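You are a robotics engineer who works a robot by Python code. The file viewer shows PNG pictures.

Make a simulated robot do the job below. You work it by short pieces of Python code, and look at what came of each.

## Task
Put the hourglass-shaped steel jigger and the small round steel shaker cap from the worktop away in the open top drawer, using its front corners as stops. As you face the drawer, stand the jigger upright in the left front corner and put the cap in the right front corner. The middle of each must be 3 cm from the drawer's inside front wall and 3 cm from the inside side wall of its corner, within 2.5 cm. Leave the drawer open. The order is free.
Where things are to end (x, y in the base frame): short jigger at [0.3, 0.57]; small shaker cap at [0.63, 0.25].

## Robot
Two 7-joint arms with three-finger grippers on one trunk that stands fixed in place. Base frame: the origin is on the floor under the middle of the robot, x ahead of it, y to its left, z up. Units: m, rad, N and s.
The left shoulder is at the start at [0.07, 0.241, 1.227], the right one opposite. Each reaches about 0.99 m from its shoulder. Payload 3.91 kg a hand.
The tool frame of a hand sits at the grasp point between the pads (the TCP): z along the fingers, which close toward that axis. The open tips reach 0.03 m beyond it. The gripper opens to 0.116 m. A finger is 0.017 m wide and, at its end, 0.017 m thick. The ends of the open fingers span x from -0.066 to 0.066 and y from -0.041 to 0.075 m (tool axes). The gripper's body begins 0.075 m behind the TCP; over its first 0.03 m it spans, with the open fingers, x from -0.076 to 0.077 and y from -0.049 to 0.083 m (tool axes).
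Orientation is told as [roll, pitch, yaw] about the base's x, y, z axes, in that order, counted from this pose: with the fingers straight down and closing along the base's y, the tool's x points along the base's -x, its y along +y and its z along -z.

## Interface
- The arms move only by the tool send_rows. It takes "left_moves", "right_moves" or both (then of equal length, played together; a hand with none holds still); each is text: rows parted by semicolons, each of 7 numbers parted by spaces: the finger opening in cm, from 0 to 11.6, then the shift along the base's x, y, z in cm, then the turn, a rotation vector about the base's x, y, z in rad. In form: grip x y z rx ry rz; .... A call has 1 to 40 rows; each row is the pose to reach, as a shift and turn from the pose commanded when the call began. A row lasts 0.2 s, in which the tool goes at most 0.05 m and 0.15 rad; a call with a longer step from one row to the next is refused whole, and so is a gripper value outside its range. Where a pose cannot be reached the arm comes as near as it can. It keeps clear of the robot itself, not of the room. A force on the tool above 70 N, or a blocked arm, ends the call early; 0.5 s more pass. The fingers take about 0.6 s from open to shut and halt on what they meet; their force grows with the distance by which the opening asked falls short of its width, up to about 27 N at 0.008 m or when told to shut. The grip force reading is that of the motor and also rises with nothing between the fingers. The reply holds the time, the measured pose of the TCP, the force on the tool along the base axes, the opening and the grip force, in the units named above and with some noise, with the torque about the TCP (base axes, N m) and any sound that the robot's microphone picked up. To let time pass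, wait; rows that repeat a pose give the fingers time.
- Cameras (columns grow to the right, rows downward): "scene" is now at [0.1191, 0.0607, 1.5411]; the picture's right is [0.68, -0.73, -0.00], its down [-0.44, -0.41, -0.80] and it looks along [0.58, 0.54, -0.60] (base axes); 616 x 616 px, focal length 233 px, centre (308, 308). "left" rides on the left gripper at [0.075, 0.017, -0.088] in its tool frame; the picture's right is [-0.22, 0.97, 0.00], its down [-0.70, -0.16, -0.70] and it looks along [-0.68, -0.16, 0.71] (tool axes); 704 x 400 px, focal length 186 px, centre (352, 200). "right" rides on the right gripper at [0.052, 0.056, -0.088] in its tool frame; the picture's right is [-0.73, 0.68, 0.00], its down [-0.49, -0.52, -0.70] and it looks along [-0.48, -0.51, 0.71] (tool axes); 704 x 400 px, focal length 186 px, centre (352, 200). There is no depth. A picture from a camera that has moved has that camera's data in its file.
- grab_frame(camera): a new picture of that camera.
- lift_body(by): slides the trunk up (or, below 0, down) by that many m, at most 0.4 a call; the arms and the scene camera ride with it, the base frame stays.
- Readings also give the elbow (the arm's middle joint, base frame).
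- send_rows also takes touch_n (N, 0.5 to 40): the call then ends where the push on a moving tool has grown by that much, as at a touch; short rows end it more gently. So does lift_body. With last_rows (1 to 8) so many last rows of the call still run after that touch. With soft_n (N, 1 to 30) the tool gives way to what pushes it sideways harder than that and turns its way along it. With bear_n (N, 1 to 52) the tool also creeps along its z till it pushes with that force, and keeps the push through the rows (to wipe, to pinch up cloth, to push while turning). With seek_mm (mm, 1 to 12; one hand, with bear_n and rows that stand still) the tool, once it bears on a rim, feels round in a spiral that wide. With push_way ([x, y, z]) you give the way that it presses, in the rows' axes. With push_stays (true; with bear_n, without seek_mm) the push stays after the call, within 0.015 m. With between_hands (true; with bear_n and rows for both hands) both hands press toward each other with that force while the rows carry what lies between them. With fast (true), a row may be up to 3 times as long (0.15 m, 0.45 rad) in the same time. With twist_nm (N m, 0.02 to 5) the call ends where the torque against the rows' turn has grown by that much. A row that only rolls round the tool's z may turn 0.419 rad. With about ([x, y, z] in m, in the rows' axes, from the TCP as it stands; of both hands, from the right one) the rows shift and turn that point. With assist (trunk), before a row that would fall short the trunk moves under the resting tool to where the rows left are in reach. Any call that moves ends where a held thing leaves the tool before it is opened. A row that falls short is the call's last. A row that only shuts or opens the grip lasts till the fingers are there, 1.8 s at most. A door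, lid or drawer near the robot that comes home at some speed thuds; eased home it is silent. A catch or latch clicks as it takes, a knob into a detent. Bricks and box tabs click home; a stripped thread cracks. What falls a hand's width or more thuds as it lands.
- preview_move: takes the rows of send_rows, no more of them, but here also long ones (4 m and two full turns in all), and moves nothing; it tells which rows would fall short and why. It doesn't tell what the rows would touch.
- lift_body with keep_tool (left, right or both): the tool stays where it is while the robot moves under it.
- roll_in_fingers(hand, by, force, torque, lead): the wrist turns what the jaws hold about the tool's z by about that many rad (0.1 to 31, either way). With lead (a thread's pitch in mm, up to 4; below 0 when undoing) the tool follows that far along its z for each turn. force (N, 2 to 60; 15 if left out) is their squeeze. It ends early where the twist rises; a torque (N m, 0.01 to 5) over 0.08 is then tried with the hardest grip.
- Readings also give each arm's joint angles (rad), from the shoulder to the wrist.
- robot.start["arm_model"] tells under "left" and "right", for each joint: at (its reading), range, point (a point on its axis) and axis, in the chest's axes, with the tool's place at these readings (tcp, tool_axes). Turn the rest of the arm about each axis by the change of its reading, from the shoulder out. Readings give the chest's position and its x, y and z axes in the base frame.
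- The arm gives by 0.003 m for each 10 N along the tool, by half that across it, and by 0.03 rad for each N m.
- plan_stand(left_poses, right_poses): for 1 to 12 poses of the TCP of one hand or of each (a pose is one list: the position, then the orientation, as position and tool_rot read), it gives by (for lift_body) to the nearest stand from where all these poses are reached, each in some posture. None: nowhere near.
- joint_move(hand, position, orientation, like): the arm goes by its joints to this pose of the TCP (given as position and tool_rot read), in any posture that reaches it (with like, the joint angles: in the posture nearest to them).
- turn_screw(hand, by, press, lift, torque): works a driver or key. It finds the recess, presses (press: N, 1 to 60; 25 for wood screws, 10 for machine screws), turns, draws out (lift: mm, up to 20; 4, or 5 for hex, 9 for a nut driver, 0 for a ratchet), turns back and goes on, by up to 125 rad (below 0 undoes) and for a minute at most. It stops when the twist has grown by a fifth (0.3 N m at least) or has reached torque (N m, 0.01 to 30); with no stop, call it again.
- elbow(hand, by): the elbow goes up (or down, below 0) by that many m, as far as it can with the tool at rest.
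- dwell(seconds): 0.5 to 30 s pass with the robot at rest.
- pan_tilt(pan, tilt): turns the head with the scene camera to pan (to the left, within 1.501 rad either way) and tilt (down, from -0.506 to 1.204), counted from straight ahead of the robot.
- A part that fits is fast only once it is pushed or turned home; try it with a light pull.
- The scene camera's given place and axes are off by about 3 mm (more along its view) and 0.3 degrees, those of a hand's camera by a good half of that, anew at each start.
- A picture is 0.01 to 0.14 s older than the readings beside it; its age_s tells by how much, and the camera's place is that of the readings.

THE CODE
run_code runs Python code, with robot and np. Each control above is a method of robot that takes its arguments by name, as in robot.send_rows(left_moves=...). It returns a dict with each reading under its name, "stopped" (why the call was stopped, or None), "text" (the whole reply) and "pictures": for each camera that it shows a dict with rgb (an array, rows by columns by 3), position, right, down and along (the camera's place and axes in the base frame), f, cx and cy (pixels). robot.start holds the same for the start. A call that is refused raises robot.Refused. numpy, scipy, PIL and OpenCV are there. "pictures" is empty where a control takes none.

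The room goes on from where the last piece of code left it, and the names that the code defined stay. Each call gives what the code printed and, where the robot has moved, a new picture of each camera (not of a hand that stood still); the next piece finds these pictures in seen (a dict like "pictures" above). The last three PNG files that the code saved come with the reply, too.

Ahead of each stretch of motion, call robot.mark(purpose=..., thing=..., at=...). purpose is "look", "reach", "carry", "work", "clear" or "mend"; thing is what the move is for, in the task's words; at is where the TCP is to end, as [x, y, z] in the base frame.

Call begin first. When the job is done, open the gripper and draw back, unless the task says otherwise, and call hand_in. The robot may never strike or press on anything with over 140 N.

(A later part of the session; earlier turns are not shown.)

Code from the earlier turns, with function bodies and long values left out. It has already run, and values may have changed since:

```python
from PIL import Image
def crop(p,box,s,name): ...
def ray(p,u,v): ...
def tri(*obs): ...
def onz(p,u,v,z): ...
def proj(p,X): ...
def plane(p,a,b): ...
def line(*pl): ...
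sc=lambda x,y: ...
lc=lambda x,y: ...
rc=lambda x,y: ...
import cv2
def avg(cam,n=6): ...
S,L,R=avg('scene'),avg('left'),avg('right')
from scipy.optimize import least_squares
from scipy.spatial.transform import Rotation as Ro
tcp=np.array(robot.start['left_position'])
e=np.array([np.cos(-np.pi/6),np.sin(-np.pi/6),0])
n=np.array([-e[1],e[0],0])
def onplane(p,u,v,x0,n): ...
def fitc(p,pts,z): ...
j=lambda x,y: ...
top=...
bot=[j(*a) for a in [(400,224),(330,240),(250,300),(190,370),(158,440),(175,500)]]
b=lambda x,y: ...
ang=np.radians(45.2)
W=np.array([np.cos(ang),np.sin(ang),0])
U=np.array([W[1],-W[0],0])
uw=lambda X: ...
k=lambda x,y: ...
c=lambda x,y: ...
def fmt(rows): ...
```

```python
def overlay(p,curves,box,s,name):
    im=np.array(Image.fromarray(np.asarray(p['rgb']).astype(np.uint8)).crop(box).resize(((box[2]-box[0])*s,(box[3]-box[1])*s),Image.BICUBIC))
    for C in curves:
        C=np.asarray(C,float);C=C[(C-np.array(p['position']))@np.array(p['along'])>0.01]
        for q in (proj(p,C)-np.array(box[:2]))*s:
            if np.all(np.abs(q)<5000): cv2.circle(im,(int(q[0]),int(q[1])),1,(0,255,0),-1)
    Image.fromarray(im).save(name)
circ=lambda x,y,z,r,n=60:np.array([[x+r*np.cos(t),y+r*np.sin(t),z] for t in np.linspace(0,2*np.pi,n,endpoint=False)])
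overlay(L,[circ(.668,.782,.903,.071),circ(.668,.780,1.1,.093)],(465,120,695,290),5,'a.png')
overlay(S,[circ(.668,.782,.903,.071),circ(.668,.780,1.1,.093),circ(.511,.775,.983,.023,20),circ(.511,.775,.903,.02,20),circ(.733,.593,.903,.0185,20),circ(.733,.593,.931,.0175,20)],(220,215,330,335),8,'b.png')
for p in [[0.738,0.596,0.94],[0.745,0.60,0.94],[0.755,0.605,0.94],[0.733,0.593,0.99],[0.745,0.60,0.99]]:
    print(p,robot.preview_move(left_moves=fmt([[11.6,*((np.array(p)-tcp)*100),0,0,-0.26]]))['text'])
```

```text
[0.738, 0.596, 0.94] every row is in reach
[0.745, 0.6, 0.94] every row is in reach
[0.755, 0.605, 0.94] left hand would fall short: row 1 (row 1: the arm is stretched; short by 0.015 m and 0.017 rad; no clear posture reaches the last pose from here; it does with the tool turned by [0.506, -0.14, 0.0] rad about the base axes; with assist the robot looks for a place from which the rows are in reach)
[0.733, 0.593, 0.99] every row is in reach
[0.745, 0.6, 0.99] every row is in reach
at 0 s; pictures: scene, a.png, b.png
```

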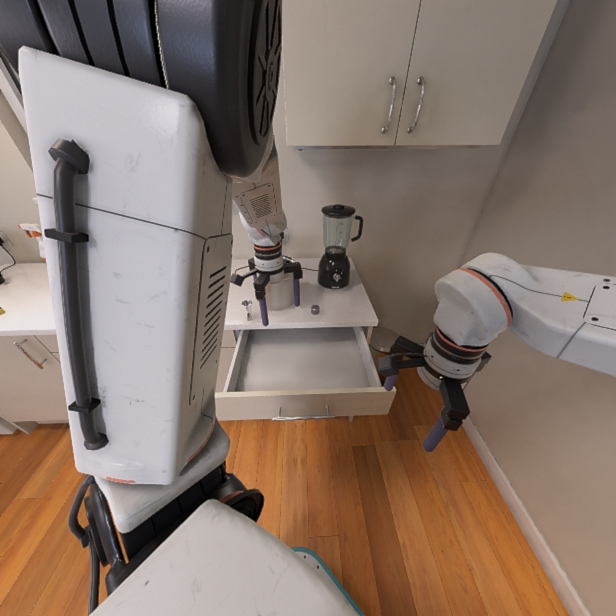

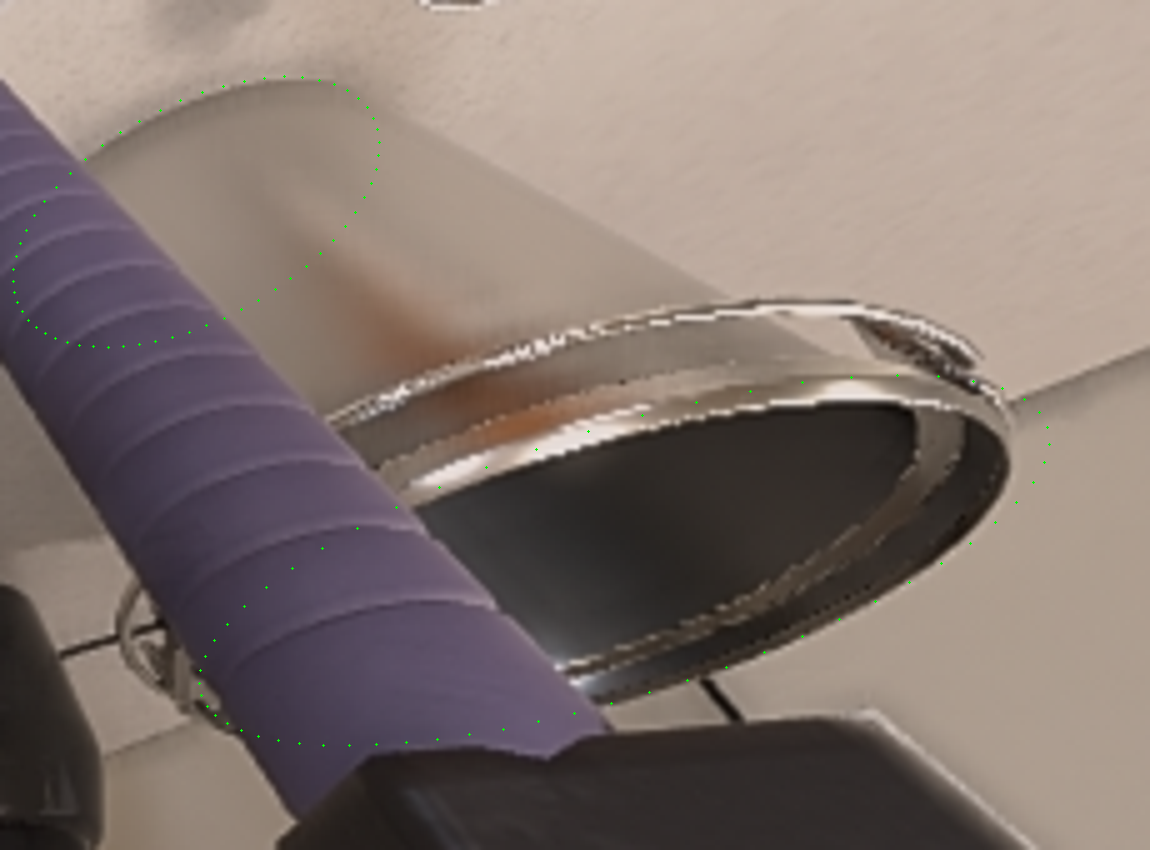

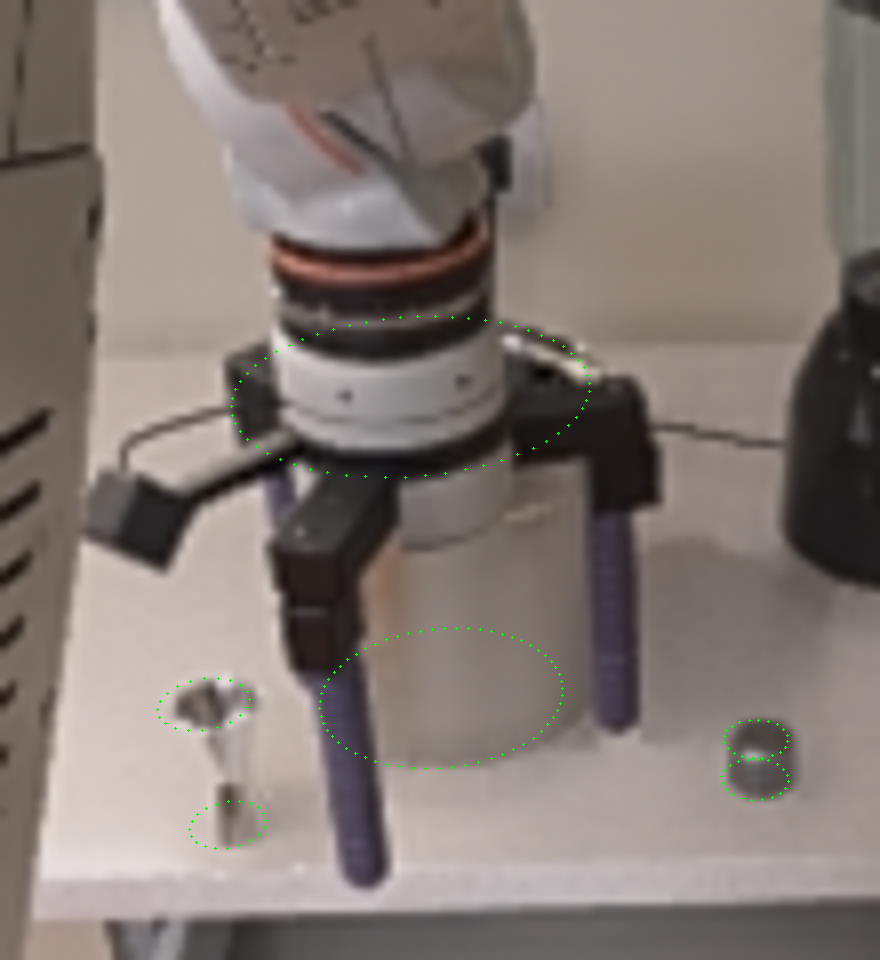

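```python
h=lambda x,y:(465+x/5,120+y/5)
H=[h(*a) for a in[(330,420),(450,372),(600,328),(780,302),(900,318),(975,360),(130,590),(120,640),(160,690)]]
for z in(1.02,1.04,1.06,1.08):
    print(z,'S',onz(S,286.25,279,z)[:2],[tuple(onz(L,*q,z)[:2].round(3).tolist()) for q in H])
rim=[h(*a) for a in[(415,508),(520,465),(640,432),(760,408),(870,400),(960,412),(1008,455),(980,520),(900,590),(800,640),(700,678),(620,702)]]
for z in(1.08,1.09,1.1):print(z,fitc(L,rim,z))
```

```text
1.02 S [0.7154 0.747 ] [(0.669, 0.768), (0.651, 0.798), (0.64, 0.836), (0.64, 0.886), (0.656, 0.929), (0.684, 0.97), (0.77, 0.729), (0.814, 0.736), (0.871, 0.77)]
1.04 S [0.6925 0.7207] [(0.643, 0.746), (0.627, 0.774), (0.616, 0.808), (0.616, 0.854), (0.631, 0.893), (0.657, 0.93), (0.736, 0.71), (0.776, 0.717), (0.828, 0.747)]
1.06 S [0.6696 0.6944] [(0.617, 0.724), (0.602, 0.749), (0.593, 0.78), (0.593, 0.821), (0.606, 0.857), (0.63, 0.891), (0.701, 0.691), (0.738, 0.697), (0.785, 0.725)]
1.08 S [0.6467 0.668 ] [(0.591, 0.702), (0.578, 0.724), (0.569, 0.752), (0.569, 0.789), (0.582, 0.821), (0.602, 0.852), (0.666, 0.672), (0.699, 0.678), (0.742, 0.702)]
1.08 (array([0.7139, 0.8141, 0.1034]), 0.0014)
1.09 (array([0.6939, 0.7966, 0.0975]), 0.0013)
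1.1 (array([0.6738, 0.779 , 0.0916]), 0.0012)
at 0 s; pictures: none, as the robot has not moved
```

```python
from math import comb
cmd=dict(p=tcp.copy(),yaw=0.0,g=11.6)
def bez(Cp,n=400):
    Cp=np.array(Cp,float);t=np.linspace(0,1,n)[:,None];m=len(Cp)-1
    return sum(comb(m,i)*t**i*(1-t)**(m-i)*Cp[i] for i in range(m+1))
def mkrows(path,yaw,g,vmax=0.045,acc=0.016,ts=(0,0.85),gs=(0,0.8)):
    s=np.r_[0,np.cumsum(np.linalg.norm(np.diff(path,axis=0),axis=1))];Lg=s[-1]
    n=1
    while True:
        v=np.array([min(vmax,acc*(i+0.7),acc*(n-i-0.3)) for i in range(n)])
        if v.sum()>=Lg:break
        n+=1
    f=np.cumsum(v)/v.sum();rows=[]
    sm=lambda x,a:(lambda t:t*t*(3-2*t))(np.clip((x-a[0])/(a[1]-a[0]),0,1))
    for x in f:
        p=np.array([np.interp(x*Lg,s,path[:,i]) for i in range(3)])
        rows.append([cmd['g']+(g-cmd['g'])*sm(x,gs),*((p-cmd['p'])*100),0,0,(yaw-cmd['yaw'])*sm(x,ts)])
    return rows
def show(r):
    print({k:r[k] for k in r if k.startswith('left_') or k in('stopped','time','right_position','chest position')})
    for ln in r['text'].split('\n'):
        if 'sound' in ln.lower() or 'short' in ln.lower() or 'mean' in ln.lower():print(ln)
def go(rows,**kw):
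    r=robot.send_rows(left_moves=fmt(rows),**kw);show(r)
    if r['stopped'] is None:
        cmd['p']=cmd['p']+np.array(rows[-1][1:4])/100;cmd['yaw']+=rows[-1][6];cmd['g']=rows[-1][0]
    else:
        cmd['p']=np.array(r['left_position']);cmd['yaw']=r['left_tool_rot'][2]
    return r
goal=np.array([0.511,0.774,1.04])
rows=mkrows(bez([cmd['p'],[0.46,0.62,1.16],[0.505,0.765,1.14],goal]),np.radians(-30),8.0)
pv=robot.preview_move(left_moves=fmt(rows))['text'];print(len(rows),pv)
if 'every row' in pv:
    robot.mark(purpose='reach',thing='steel jigger',at=[0.511,0.774,0.975])
    r=go(rows)
```

```text
11 every row is in reach
{'stopped': None, 'time': 3.5, 'left_position': [0.5122, 0.773, 1.0434], 'left_tool_rot': [-0.001, -0.002, -0.525], 'left_contact_force': [0.5, -1.4, -0.5], 'left_moment': [-0.02, 0.02, 0.03], 'left_opening': 0.0789, 'left_gripper_force': 0.0, 'left_joint angles': [2.382, 0.658, -0.646, 1.061, 0.442, -1.321, -1.07], 'left_elbow': [0.2828, 0.483, 1.4115], 'right_position': [0.429, 0.0672, 1.1543], 'chest position': [0.004, 0.0031, 1.2266]}
at 3 s; pictures: scene, left
```

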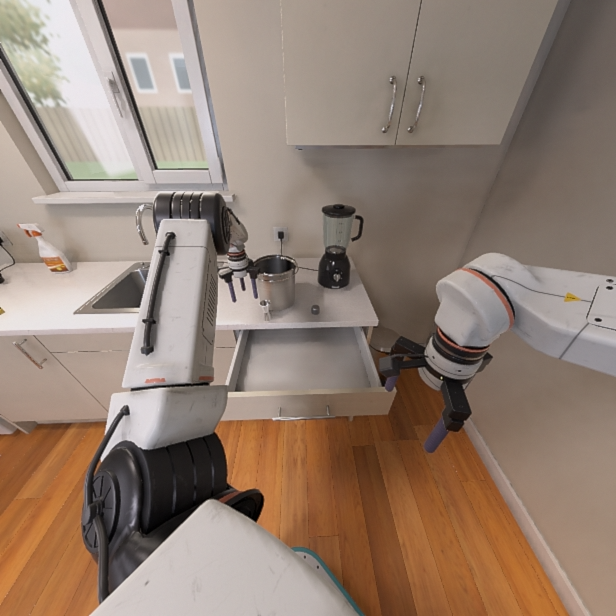

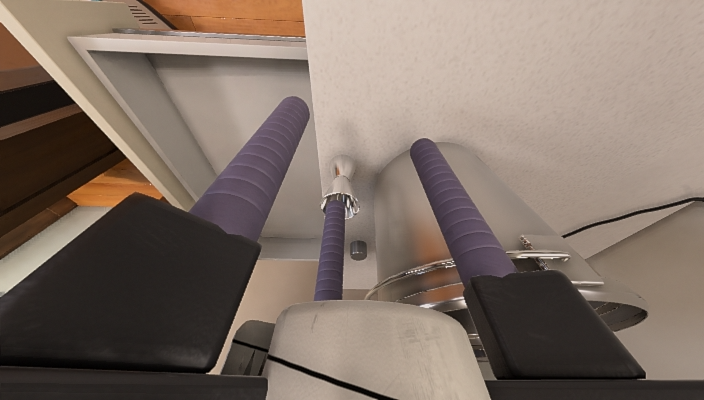

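```python
print(r['text'])
S1,L1=avg('scene'),avg('left')
crop(S1,(210,235,330,335),9,'a.png')
crop(L1,(290,130,420,280),7,'b.png')
crop(L1,(40,10,330,230),4,'c.png')
```

```text
time: 3.5
left_position: [0.5122, 0.773, 1.0434]
left_tool_rot: [-0.001, -0.002, -0.525]
left_contact_force: [0.5, -1.4, -0.5]
left_moment: [-0.02, 0.02, 0.03]
left_opening: 0.0789
left_gripper_force: 0.0
left_joint angles: [2.382, 0.658, -0.646, 1.061, 0.442, -1.321, -1.07]
left_elbow: [0.2828, 0.483, 1.4115]
right_position: [0.429, 0.0672, 1.1543]
right_tool_rot: [-0.002, 0.003, -0.001]
right_contact_force: [-0.2, -0.9, -1.0]
right_moment: [-0.01, -0.02, 0.0]
right_opening: 0.116
right_gripper_force: 0.1
right_joint angles: [2.18, 0.3, 1.388, 1.906, 1.616, 1.684, -2.15]
right_elbow: [0.3713, -0.3194, 1.4281]
left joints allow a turn about the tool's z of: [2.618, -4.363]
trunk travel left (down, up): [-0.764, 0.076]
chest position: [0.004, 0.0031, 1.2266]
chest axes: [[1.0, 0.0, -0.0037], [0.0, 1.0, -0.0022], [0.0037, 0.0022, 1.0]]
head pan, tilt: [0.747, 0.644]
at 3 s; pictures: a.png, b.png, c.png
```

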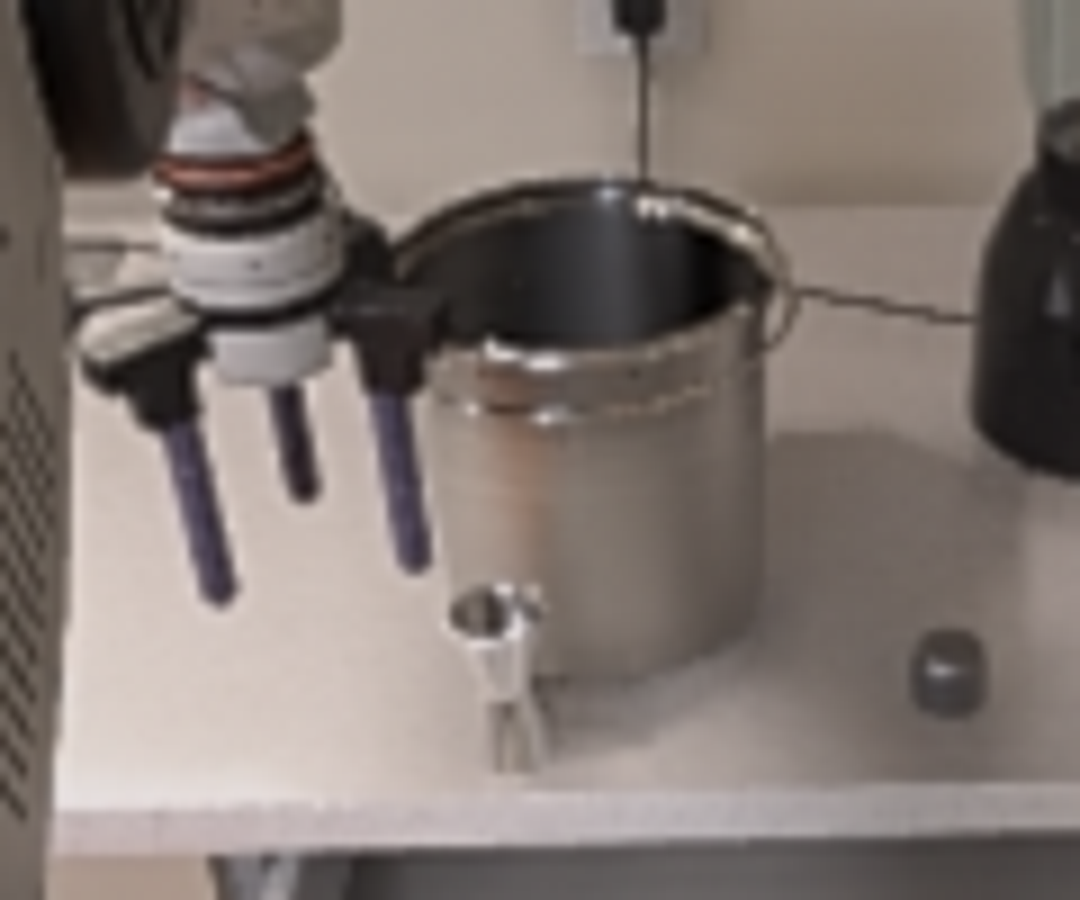

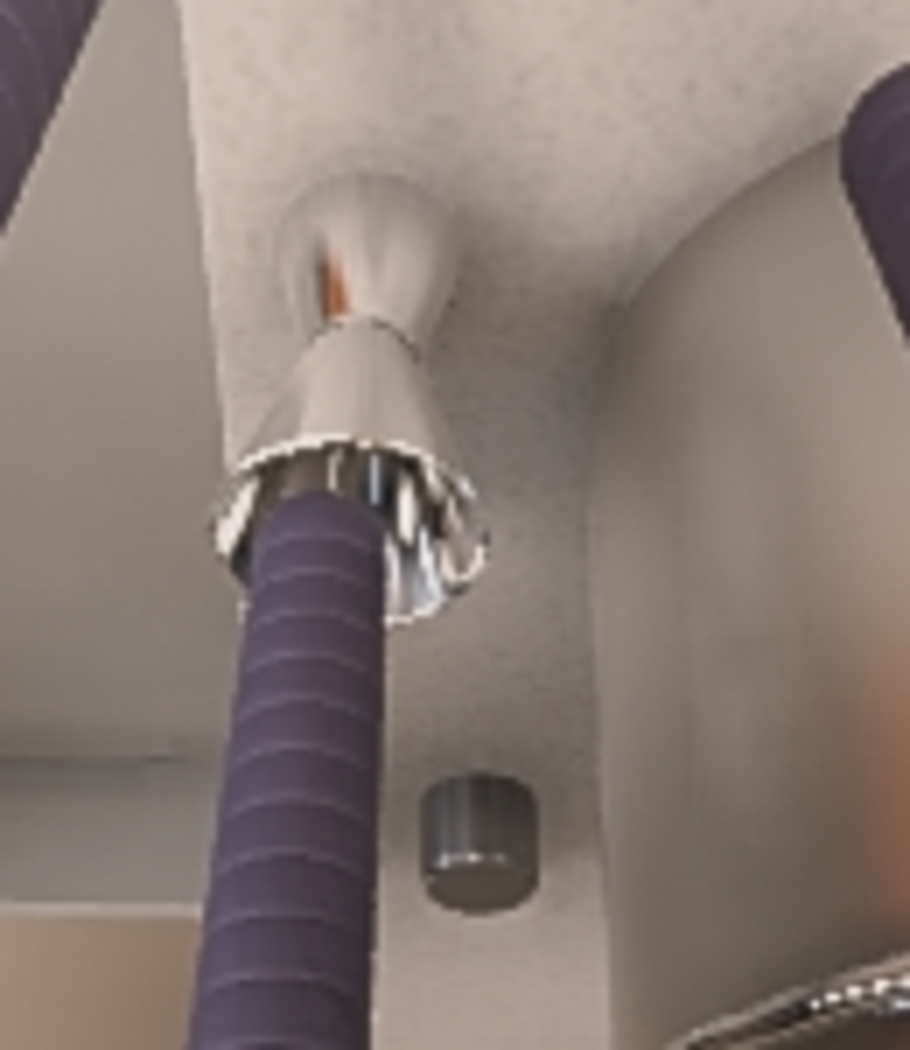

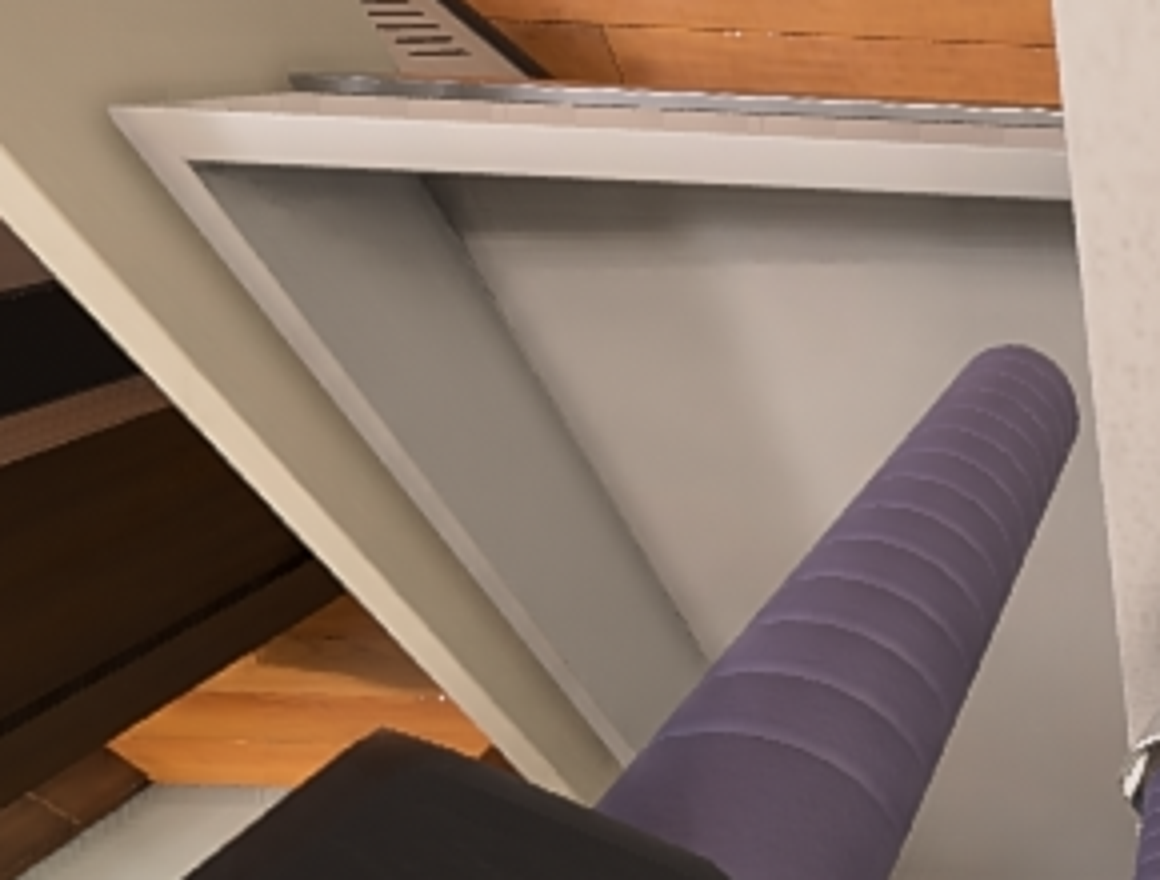

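```python
s1=lambda x,y:(210+x/9,235+y/9); l1=lambda x,y:(290+x/7,130+y/7); d1=lambda x,y:(40+x/4,10+y/4)
print('jig top',tri((S1,*s1(495,612)),(L1,*l1(350,533))))
top=[l1(*a) for a in[(213,535),(235,468),(285,441),(340,433),(410,445),(465,480),(490,540),(470,585),(430,614),(395,624),(235,580)]]
bot=[l1(*a) for a in[(280,250),(295,205),(330,180),(370,172),(420,186),(455,230),(458,265)]]
for z in(0.98,0.983,0.986):print('top',z,fitc(L1,top,z))
for z in(0.9,0.903):print('bot',z,fitc(L1,bot,z))
print('cap top',tri((L,*c(430,528)),(L1,*l1(481,882)),(S1,*s1(950,654))),tri((L,*c(430,528)),(L1,*l1(481,882))))
print('cap bot',tri((L,*c(365,325)),(L1,*l1(480,806))))
rimS=[s1(*a) for a in[(400,252),(450,212),(520,185),(600,177),(680,185),(740,208),(772,250),(750,295),(690,332),(620,352),(550,354),(480,342)]]
def res(c):
    o=[]
    for p,pts in((S1,rimS),(L,rim)):
        for q in pts:
            oo,d=ray(p,*q);X=oo+d*(c[2]-oo[2])/d[2];o.append(np.linalg.norm(X[:2]-c[:2])-c[3])
    return o
f=least_squares(res,[.677,.78,1.098,.09]);print('rim',f.x.round(4),np.std(f.fun))
bailS=[s1(*a) for a in[(435,392),(470,410),(550,419),(620,412),(700,392),(770,345),(795,300)]]
for z in(1.05,1.06,1.07,1.08):print(z,[tuple(onz(S1,*q,z)[:2].round(3).tolist()) for q in bailS],'\n   L1',[tuple(onz(L1,*q,z)[:2].round(3).tolist()) for q in [(366,297),(385,280),(415,269),(450,261),(520,254),(565,254)]],'\n   L',[tuple(onz(L,*q,z)[:2].round(3).tolist()) for q in H])
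for z in(0.83,0.835,0.84):print(z,'corner',uw(onz(L1,*d1(187,160),z)),'left',uw(onz(L1,*d1(1068,201),z)),'front',uw(onz(L1,*d1(636,752),z)),'outer',uw(onz(L1,*d1(108,107),z)))
for z in(0.75,0.757,0.765):print(z,'front floor',uw(onz(L1,*d1(422,177),z)),uw(onz(L1,*d1(708,660),z)),'right floor',uw(onz(L1,*l1(100,759),z)))
print('right top',uw(onz(L1,*l1(100,904),0.836)),'panel',uw(onz(L1,*d1(0,145),0.872)),uw(onz(L1,*d1(590,800),0.872)))
```

```text
jig top (array([0.5599, 0.7111, 0.986 ]), [0.002, 0.002])
top 0.98 (array([0.5625, 0.7067, 0.0237]), 0.0003)
top 0.983 (array([0.5604, 0.7091, 0.0232]), 0.0003)
top 0.986 (array([0.5582, 0.7115, 0.0227]), 0.0002)
bot 0.9 (array([0.5604, 0.709 , 0.0189]), 0.0001)
bot 0.903 (array([0.5591, 0.7105, 0.0186]), 0.0001)
cap top (array([0.732 , 0.5895, 0.932 ]), [0.0029, 0.0013, 0.0022]) (array([0.728 , 0.5915, 0.9349]), [0.0005, 0.0005])
cap bot (array([0.7269, 0.5917, 0.9077]), [0.0011, 0.0011])
rim [0.6645 0.761  1.107  0.0899] 0.003563265595179806
1.05 [(0.603, 0.796), (0.604, 0.771), (0.624, 0.738), (0.65, 0.719), (0.687, 0.705), (0.741, 0.713), (0.782, 0.737)] 
   L1 [(0.651, 0.668), (0.624, 0.717), (0.622, 0.753), (0.63, 0.784), (0.657, 0.833), (0.683, 0.861)] 
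   L [(0.63, 0.735), (0.614, 0.761), (0.604, 0.794), (0.604, 0.838), (0.619, 0.875), (0.644, 0.911), (0.718, 0.7), (0.757, 0.707), (0.806, 0.736)]
1.06 [(0.593, 0.781), (0.594, 0.756), (0.613, 0.724), (0.639, 0.705), (0.675, 0.692), (0.728, 0.7), (0.769, 0.723)] 
   L1 [(0.626, 0.688), (0.603, 0.73), (0.602, 0.762), (0.608, 0.789), (0.632, 0.832), (0.655, 0.856)] 
   L [(0.617, 0.724), (0.602, 0.749), (0.593, 0.78), (0.593, 0.821), (0.606, 0.857), (0.63, 0.891), (0.701, 0.691), (0.738, 0.697), (0.785, 0.725)]
1.07 [(0.583, 0.766), (0.584, 0.742), (0.603, 0.71), (0.628, 0.692), (0.664, 0.679), (0.716, 0.687), (0.755, 0.71)] 
   L1 [(0.602, 0.707), (0.582, 0.744), (0.581, 0.771), (0.586, 0.795), (0.607, 0.831), (0.627, 0.852)] 
   L [(0.604, 0.713), (0.59, 0.736), (0.581, 0.766), (0.581, 0.805), (0.594, 0.839), (0.616, 0.871), (0.684, 0.682), (0.718, 0.687), (0.763, 0.714)]
1.08 [(0.574, 0.751), (0.574, 0.727), (0.593, 0.696), (0.617, 0.679), (0.652, 0.666), (0.703, 0.674), (0.742, 0.696)] 
   L1 [(0.578, 0.727), (0.561, 0.757), (0.56, 0.78), (0.565, 0.8), (0.582, 0.83), (0.598, 0.848)] 
   L [(0.591, 0.702), (0.578, 0.724), (0.569, 0.752), (0.569, 0.789), (0.582, 0.821), (0.602, 0.852), (0.666, 0.672), (0.699, 0.678), (0.742, 0.702)]
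0.83 corner [-0.2179  0.5704] left [-0.2167  0.8487] front [0.0434 0.5705] outer [-0.2302  0.5585]
0.835 corner [-0.2187  0.576 ] left [-0.2174  0.8496] front [0.0384 0.5761] outer [-0.2307  0.5643]
0.84 corner [-0.2193  0.5816] left [-0.2181  0.8506] front [0.0334 0.5817] outer [-0.2311  0.5701]
0.75 front floor [-0.2046  0.5714] [0.0392 0.5715] right floor [0.3177 0.752 ]
0.757 front floor [-0.2056  0.5776] [0.0338 0.5777] right floor [0.3071 0.7548]
0.765 front floor [-0.2067  0.5847] [0.0274 0.5848] right floor [0.295  0.7581]
right top [0.307  0.7695] panel [-0.2253  0.5698] [0.0374 0.5746]
at 3 s; pictures: none, as the robot has not moved
```

```python
rimC=circ(.673,.776,1.101,.093,120)
bail=np.array([(0.616,0.871),(0.595,0.839),(0.582,0.805),(0.581,0.768),(0.585,0.742),(0.602,0.710),(0.628,0.691),(0.664,0.679),(0.716,0.686),(0.757,0.71)])
bail=np.c_[np.interp(np.linspace(0,9,120),range(10),bail[:,0]),np.interp(np.linspace(0,9,120),range(10),bail[:,1]),np.full(120,1.07)]
overlay(L1,[rimC,bail,circ(.673,.776,.903,.078)],(350,120,670,380),3,'a.png')
overlay(S1,[rimC,bail,circ(.673,.776,.903,.078)],(210,235,330,335),8,'b.png')
R0=np.diag([-1.,1,-1])
def grip_dist(pts,p,Rm,op):
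    Q=(pts-p)@(Rm@R0);hh=-Q[:,2];rr=np.hypot(Q[:,0],Q[:,1]);out={}
    def cyl(r,a,b,rr=rr): return np.hypot(np.maximum(rr-r,0),np.maximum(np.maximum(a-hh,hh-b),0)).min()
    out['hub']=cyl(.027,.075,.105);out['body']=cyl(.038,.10,.18);out['wrist']=cyl(.055,.17,.28)
    def box(a,r0,r1,hw,h0,h1):
        e=np.array([np.cos(a),np.sin(a)]);x=Q[:,:2]@e;y=Q[:,:2]@[-e[1],e[0]]
        return np.linalg.norm(np.maximum(np.c_[np.maximum(r0-x,x-r1),abs(y)-hw,np.maximum(h0-hh,hh-h1)],0),axis=1).min()
    A=np.radians([90,210,330]);fr=op/2+.0085
    out['rail']=min(box(a,0,.084,.011,.088,.106) for a in A)
    out['slider']=min(box(a,fr-.011,fr+.017,.011,.066,.09) for a in A)
    out['finger']=min(cyl(.009,-.03,.07,np.hypot(Q[:,0]-fr*np.cos(a),Q[:,1]-fr*np.sin(a))) for a in A)
    out['cam']=box(np.arctan2(.017,.075),.03,.105,.015,.075,.125)
    return {k:round(float(v),4) for k,v in out.items()}
def lean(yaw,tilt,toward):
    d=np.radians(toward);return (Ro.from_rotvec(np.radians(tilt)*np.array([-np.sin(d),np.cos(d),0]))*Ro.from_rotvec([0,0,np.radians(yaw)]))
bucket=np.vstack([rimC,bail]+[circ(.673,.776,z,.078+(z-.903)*.06,120) for z in np.arange(.91,1.1,.01)])
for t in(0,5,8,10,12):print(t,grip_dist(bucket,np.array([.56,.7095,.984]),lean(0,t,210).as_matrix(),.068))
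print('now',grip_dist(bucket,np.array(r['left_position']),lean(-30,0,210).as_matrix(),.079))
```

```text
0 {'hub': 0.0103, 'body': 0.0001, 'wrist': 0.053, 'rail': 0.0073, 'slider': 0.0079, 'finger': 0.0197, 'cam': 0.0522}
5 {'hub': 0.0177, 'body': 0.0102, 'wrist': 0.0568, 'rail': 0.0149, 'slider': 0.0146, 'finger': 0.0221, 'cam': 0.0593}
8 {'hub': 0.0219, 'body': 0.016, 'wrist': 0.0594, 'rail': 0.0196, 'slider': 0.0184, 'finger': 0.0215, 'cam': 0.0634}
10 {'hub': 0.0247, 'body': 0.0199, 'wrist': 0.0615, 'rail': 0.0227, 'slider': 0.0209, 'finger': 0.0206, 'cam': 0.0661}
12 {'hub': 0.0274, 'body': 0.0236, 'wrist': 0.0638, 'rail': 0.0258, 'slider': 0.0234, 'finger': 0.0199, 'cam': 0.0687}
now {'hub': 0.0444, 'body': 0.0519, 'wrist': 0.1131, 'rail': 0.0454, 'slider': 0.0361, 'finger': 0.038, 'cam': 0.0838}
at 3 s; pictures: a.png, b.png
```

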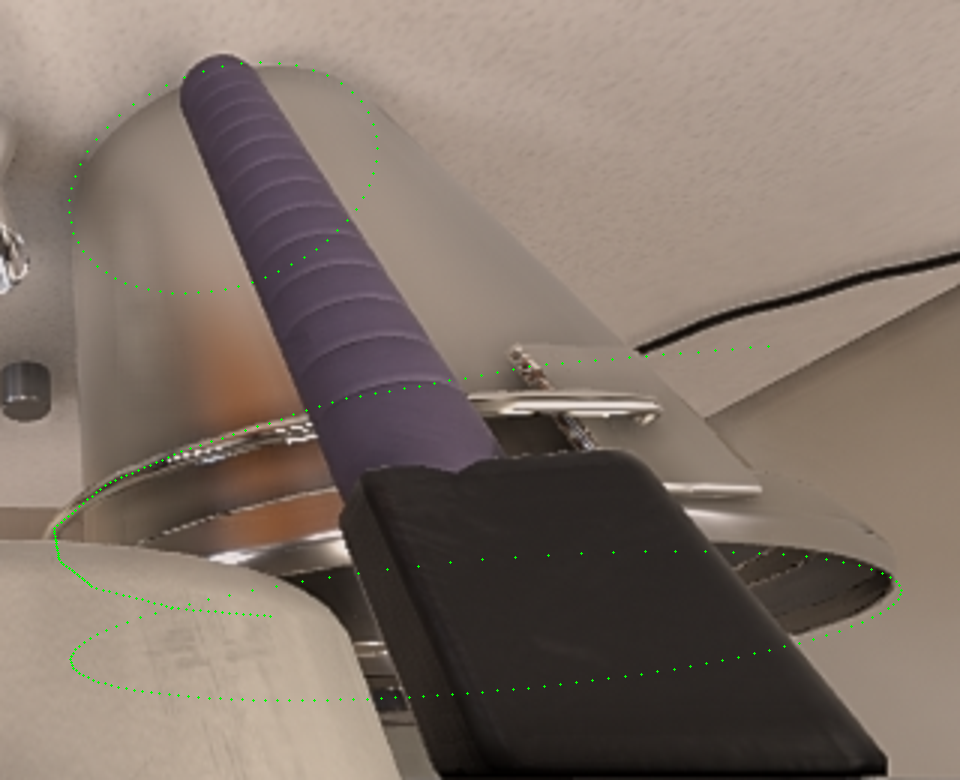

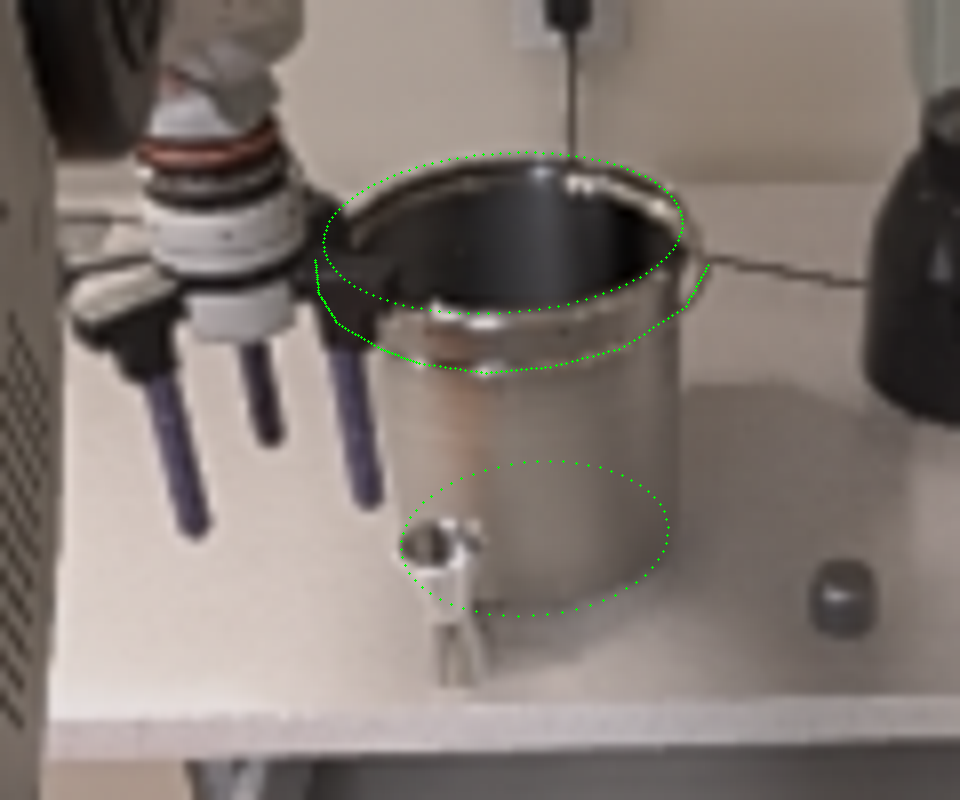

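```python
cmd['R']=lean(-30,0,0)
def mkrows(path,Rg,g,vmax=0.045,acc=0.016,ts=(0,0.85),gs=(0,0.8)):
    s=np.r_[0,np.cumsum(np.linalg.norm(np.diff(path,axis=0),axis=1))];Lg=s[-1]
    n=1
    while True:
        v=np.array([min(vmax,acc*(i+0.7),acc*(n-i-0.3)) for i in range(n)])
        if v.sum()>=Lg:break
        n+=1
    f=np.cumsum(v)/v.sum();rows=[];rv=(Rg*cmd['R'].inv()).as_rotvec()
    sm=lambda x,a:np.clip((x-a[0])/(a[1]-a[0]),0,1)
    for x in f:
        p=np.array([np.interp(x*Lg,s,path[:,i]) for i in range(3)])
        rows.append([cmd['g']+(g-cmd['g'])*sm(x,gs),*((p-cmd['p'])*100),*(rv*sm(x,ts))])
    return rows
def go(rows,**kw):
    r=robot.send_rows(left_moves=fmt(rows),**kw);show(r)
    if r['stopped'] is None:
        cmd['p']=cmd['p']+np.array(rows[-1][1:4])/100;cmd['R']=Ro.from_rotvec(rows[-1][4:])*cmd['R'];cmd['g']=rows[-1][0]
    else:
        cmd['p']=np.array(r['left_position']);cmd['R']=Ro.from_euler('xyz',r['left_tool_rot'])
    print('cmd',cmd['p'].round(4),cmd['R'].as_euler('xyz').round(3))
    return r
def clear(rows,pts):
    return [min(grip_dist(pts,cmd['p']+np.array(q[1:4])/100,(Ro.from_rotvec(q[4:])*cmd['R']).as_matrix(),q[0]/100).items(),key=lambda a:a[1]) for q in rows]
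cmd['p']=np.array(r['left_position'])
Rj=lean(0,10,210);up=Rj.apply([0,0,1]);J=np.array([.56,.7095,.983])
goal=J+0.052*up
rows=mkrows(bez([cmd['p'],[0.525,0.725,1.046],goal]),Rj,7.0,vmax=0.02,acc=0.014,ts=(0,1))
pv=robot.preview_move(left_moves=fmt(rows))['text'];print(len(rows),pv);cb=clear(rows,bucket);cj=clear(rows,circ(*J,.023));print(cb,cj)
if 'every row' in pv and min(a[1] for a in cb)>0.015 and min(a[1] for a in cj)>0.01:
    robot.mark(purpose='reach',thing='steel jigger',at=J.tolist())
    r=go(rows)
```

```text
6 every row is in reach
[('slider', 0.0358), ('slider', 0.0354), ('finger', 0.0345), ('finger', 0.0302), ('finger', 0.0261), ('finger', 0.0248)] [('finger', 0.0309), ('finger', 0.0314), ('finger', 0.0322), ('finger', 0.029), ('finger', 0.0264), ('finger', 0.0216)]
{'stopped': None, 'time': 5.2, 'left_position': [0.5504, 0.7049, 1.0333], 'left_tool_rot': [0.089, -0.154, -0.007], 'left_contact_force': [-0.2, 0.0, 0.6], 'left_moment': [0.0, 0.0, 0.01], 'left_opening': 0.0699, 'left_gripper_force': 0.0, 'left_joint angles': [2.426, 0.435, -0.709, 1.395, 0.569, -0.925, -0.744], 'left_elbow': [0.3024, 0.415, 1.4544], 'right_position': [0.4289, 0.0676, 1.1543], 'chest position': [0.0055, 0.0019, 1.2256]}
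cmd [0.5522 0.705  1.0342] [ 0.088 -0.151 -0.007]
at 5 s; pictures: scene, left
```

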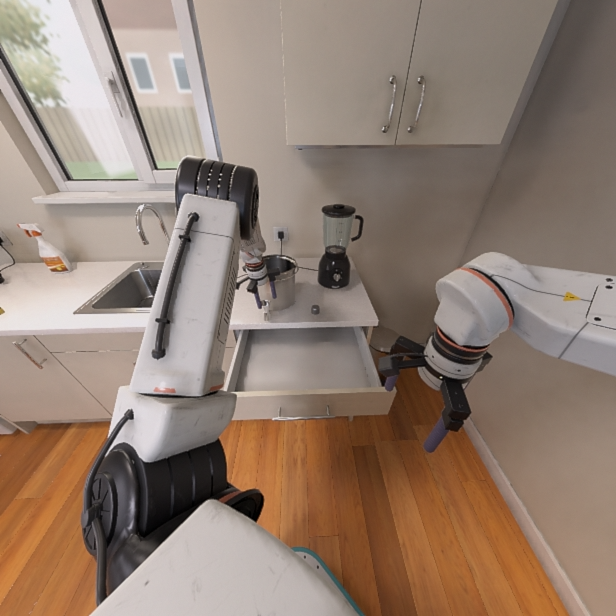

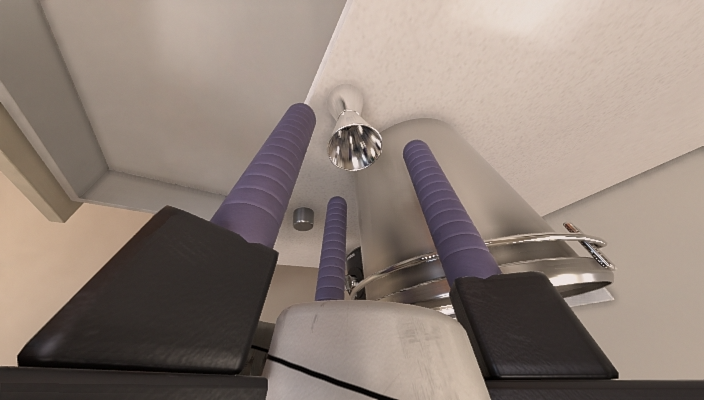

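```python
L2=avg('left')
overlay(L2,[circ(*J,.023,40),circ(J[0],J[1],.903,.0187,30)],(305,70,405,185),9,'a.png')
overlay(L2,[rimC,bail],(280,180,640,340),3,'b.png')
crop(L2,(0,100,240,240),5,'c.png')
```

```text
at 5 s; pictures: a.png, b.png, c.png
```

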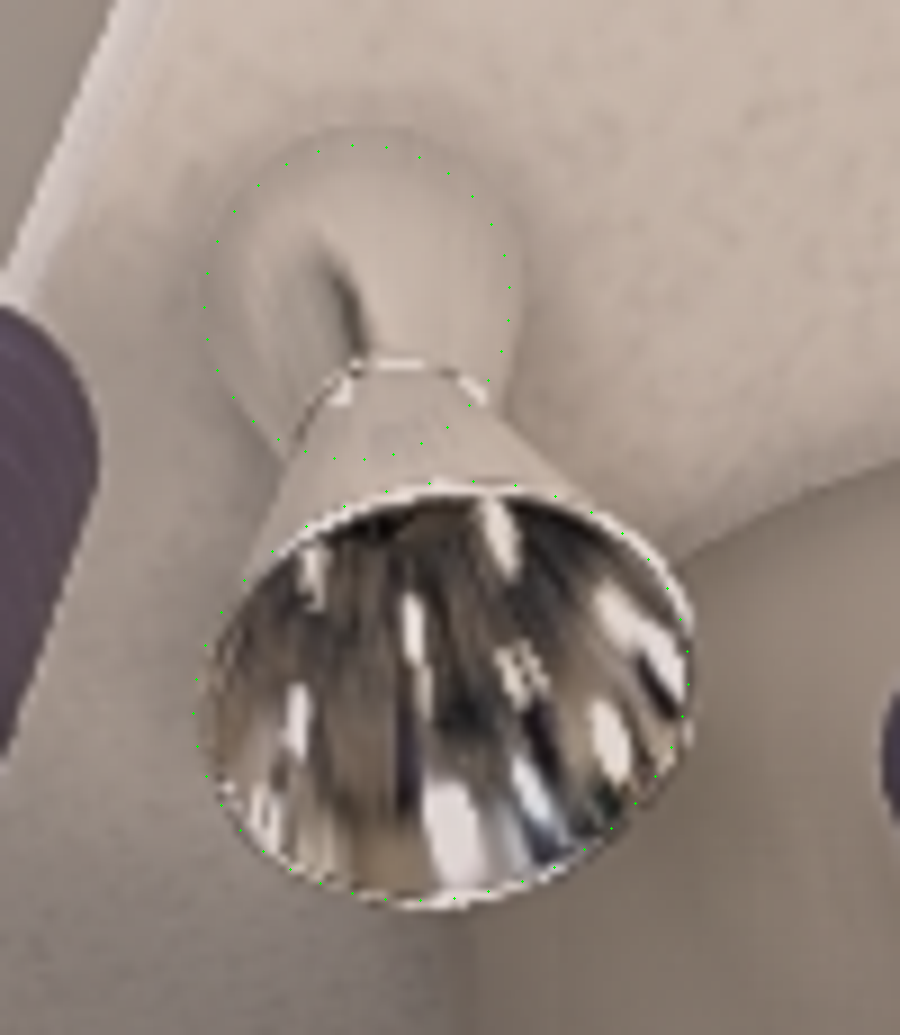

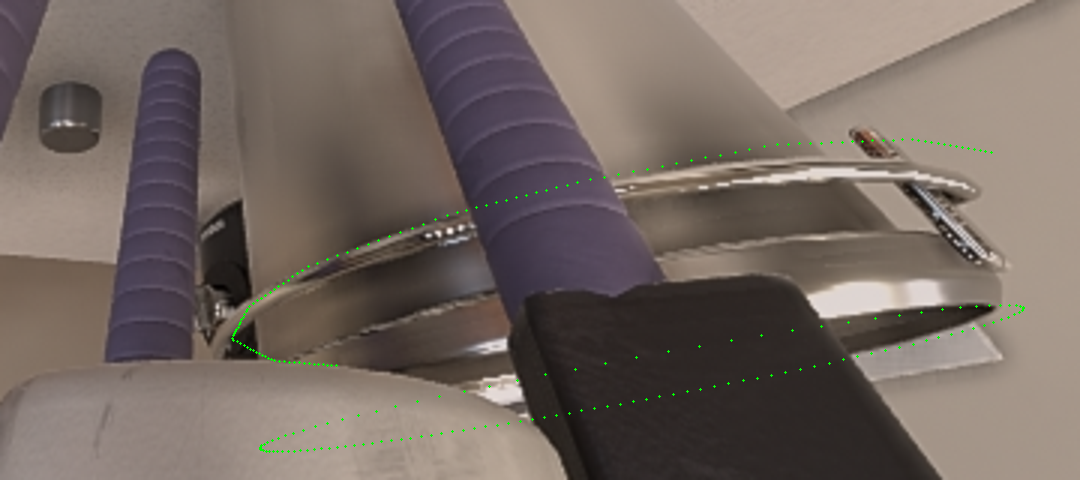

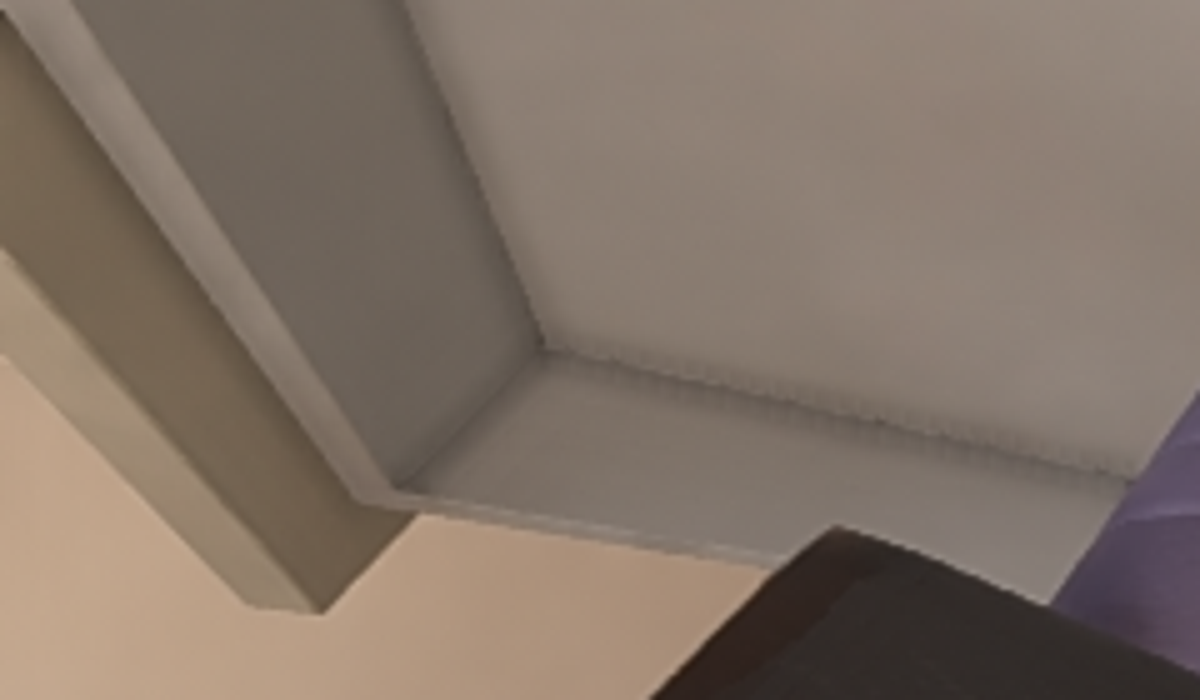

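```python
e2=lambda x,y:(x/5,100+y/5)
for nm,a,b_ in[('floor',k(328,474),e2(546,348)),('top',k(252,607),e2(393,488)),('panel',k(135,742),e2(322,613))]:
    X,e_=tri((L,*a),(L2,*b_));print(nm,X,uw(X),e_)
goal=J+np.array([0.001,0,-0.002])
rows=mkrows(bez([cmd['p'],goal]),Rj,6.2,vmax=0.016,acc=0.012,gs=(0.5,1))
last=rows[-1][1:]
rows+= [[5.0,*last],[3.4,*last],[3.4,*last]]
print(clear(rows,bucket))
robot.mark(purpose='reach',thing='steel jigger',at=goal.tolist())
r=go(rows)
```

```text
floor [0.6184 0.21   0.7692] [0.2908 0.5848] [0.0007, 0.0007]
top [0.6163 0.2097 0.8451] [0.2895 0.5831] [0.001, 0.001]
panel [0.6391 0.1665 0.8727] [0.3362 0.5685] [0.0003, 0.0003]
[('finger', 0.0248), ('finger', 0.0236), ('body', 0.0215), ('body', 0.0196), ('body', 0.0195), ('body', 0.0195), ('body', 0.0195), ('body', 0.0195)]
{'stopped': None, 'time': 7.3, 'left_position': [0.5602, 0.7102, 0.9872], 'left_tool_rot': [0.1, -0.169, -0.005], 'left_contact_force': [-3.1, 0.0, 15.3], 'left_mean force': [-2.05, 1.07, 13.35], 'left_moment': [0.15, -0.49, 0.04], 'left_opening': 0.041, 'left_gripper_force': 21.1, 'left_joint angles': [2.335, 0.492, -0.649, 1.351, 0.56, -0.84, -0.775], 'left_elbow': [0.317, 0.4318, 1.4259], 'right_position': [0.4288, 0.0668, 1.1553], 'chest position': [0.0025, -0.0004, 1.2251]}
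left_mean force: [-2.05, 1.07, 13.35]
right_mean force: [-0.23, 0.04, -0.04]
cmd [0.561  0.7095 0.981 ] [ 0.088 -0.151 -0.007]
at 7 s; pictures: scene, left
```

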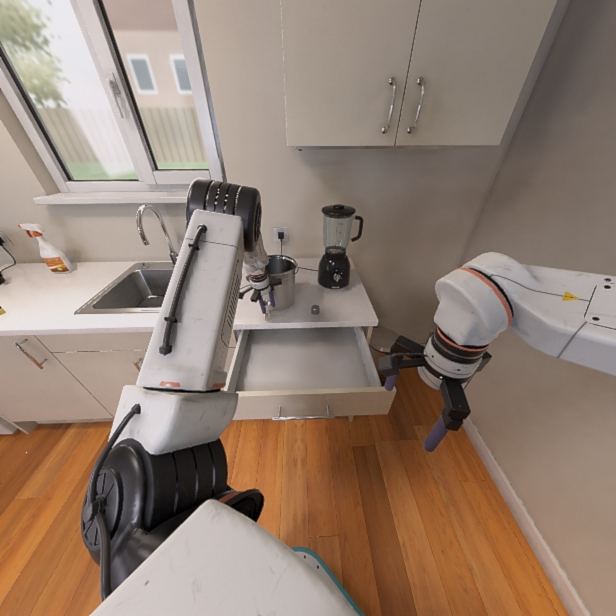

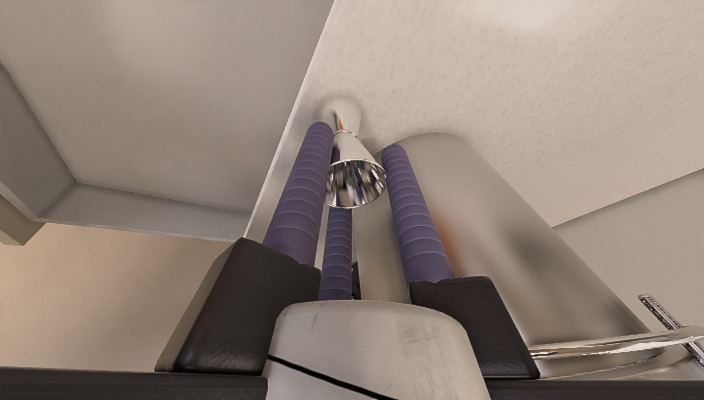

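```python
S3,L3=avg('scene',3),avg('left',3)
g=robot.grab_frame(camera='left');print(g['text'])
overlay(L3,[circ(*J,.023,40),circ(J[0],J[1],.903,.0187,30),rimC,bail,circ(.673,.776,.903,.078)],(280,70,704,400),3,'a.png')
overlay(S3,[rimC,bail,circ(.673,.776,.903,.078)],(210,235,330,335),8,'b.png')
```

```text
taken
at 7 s; pictures: a.png, b.png
```

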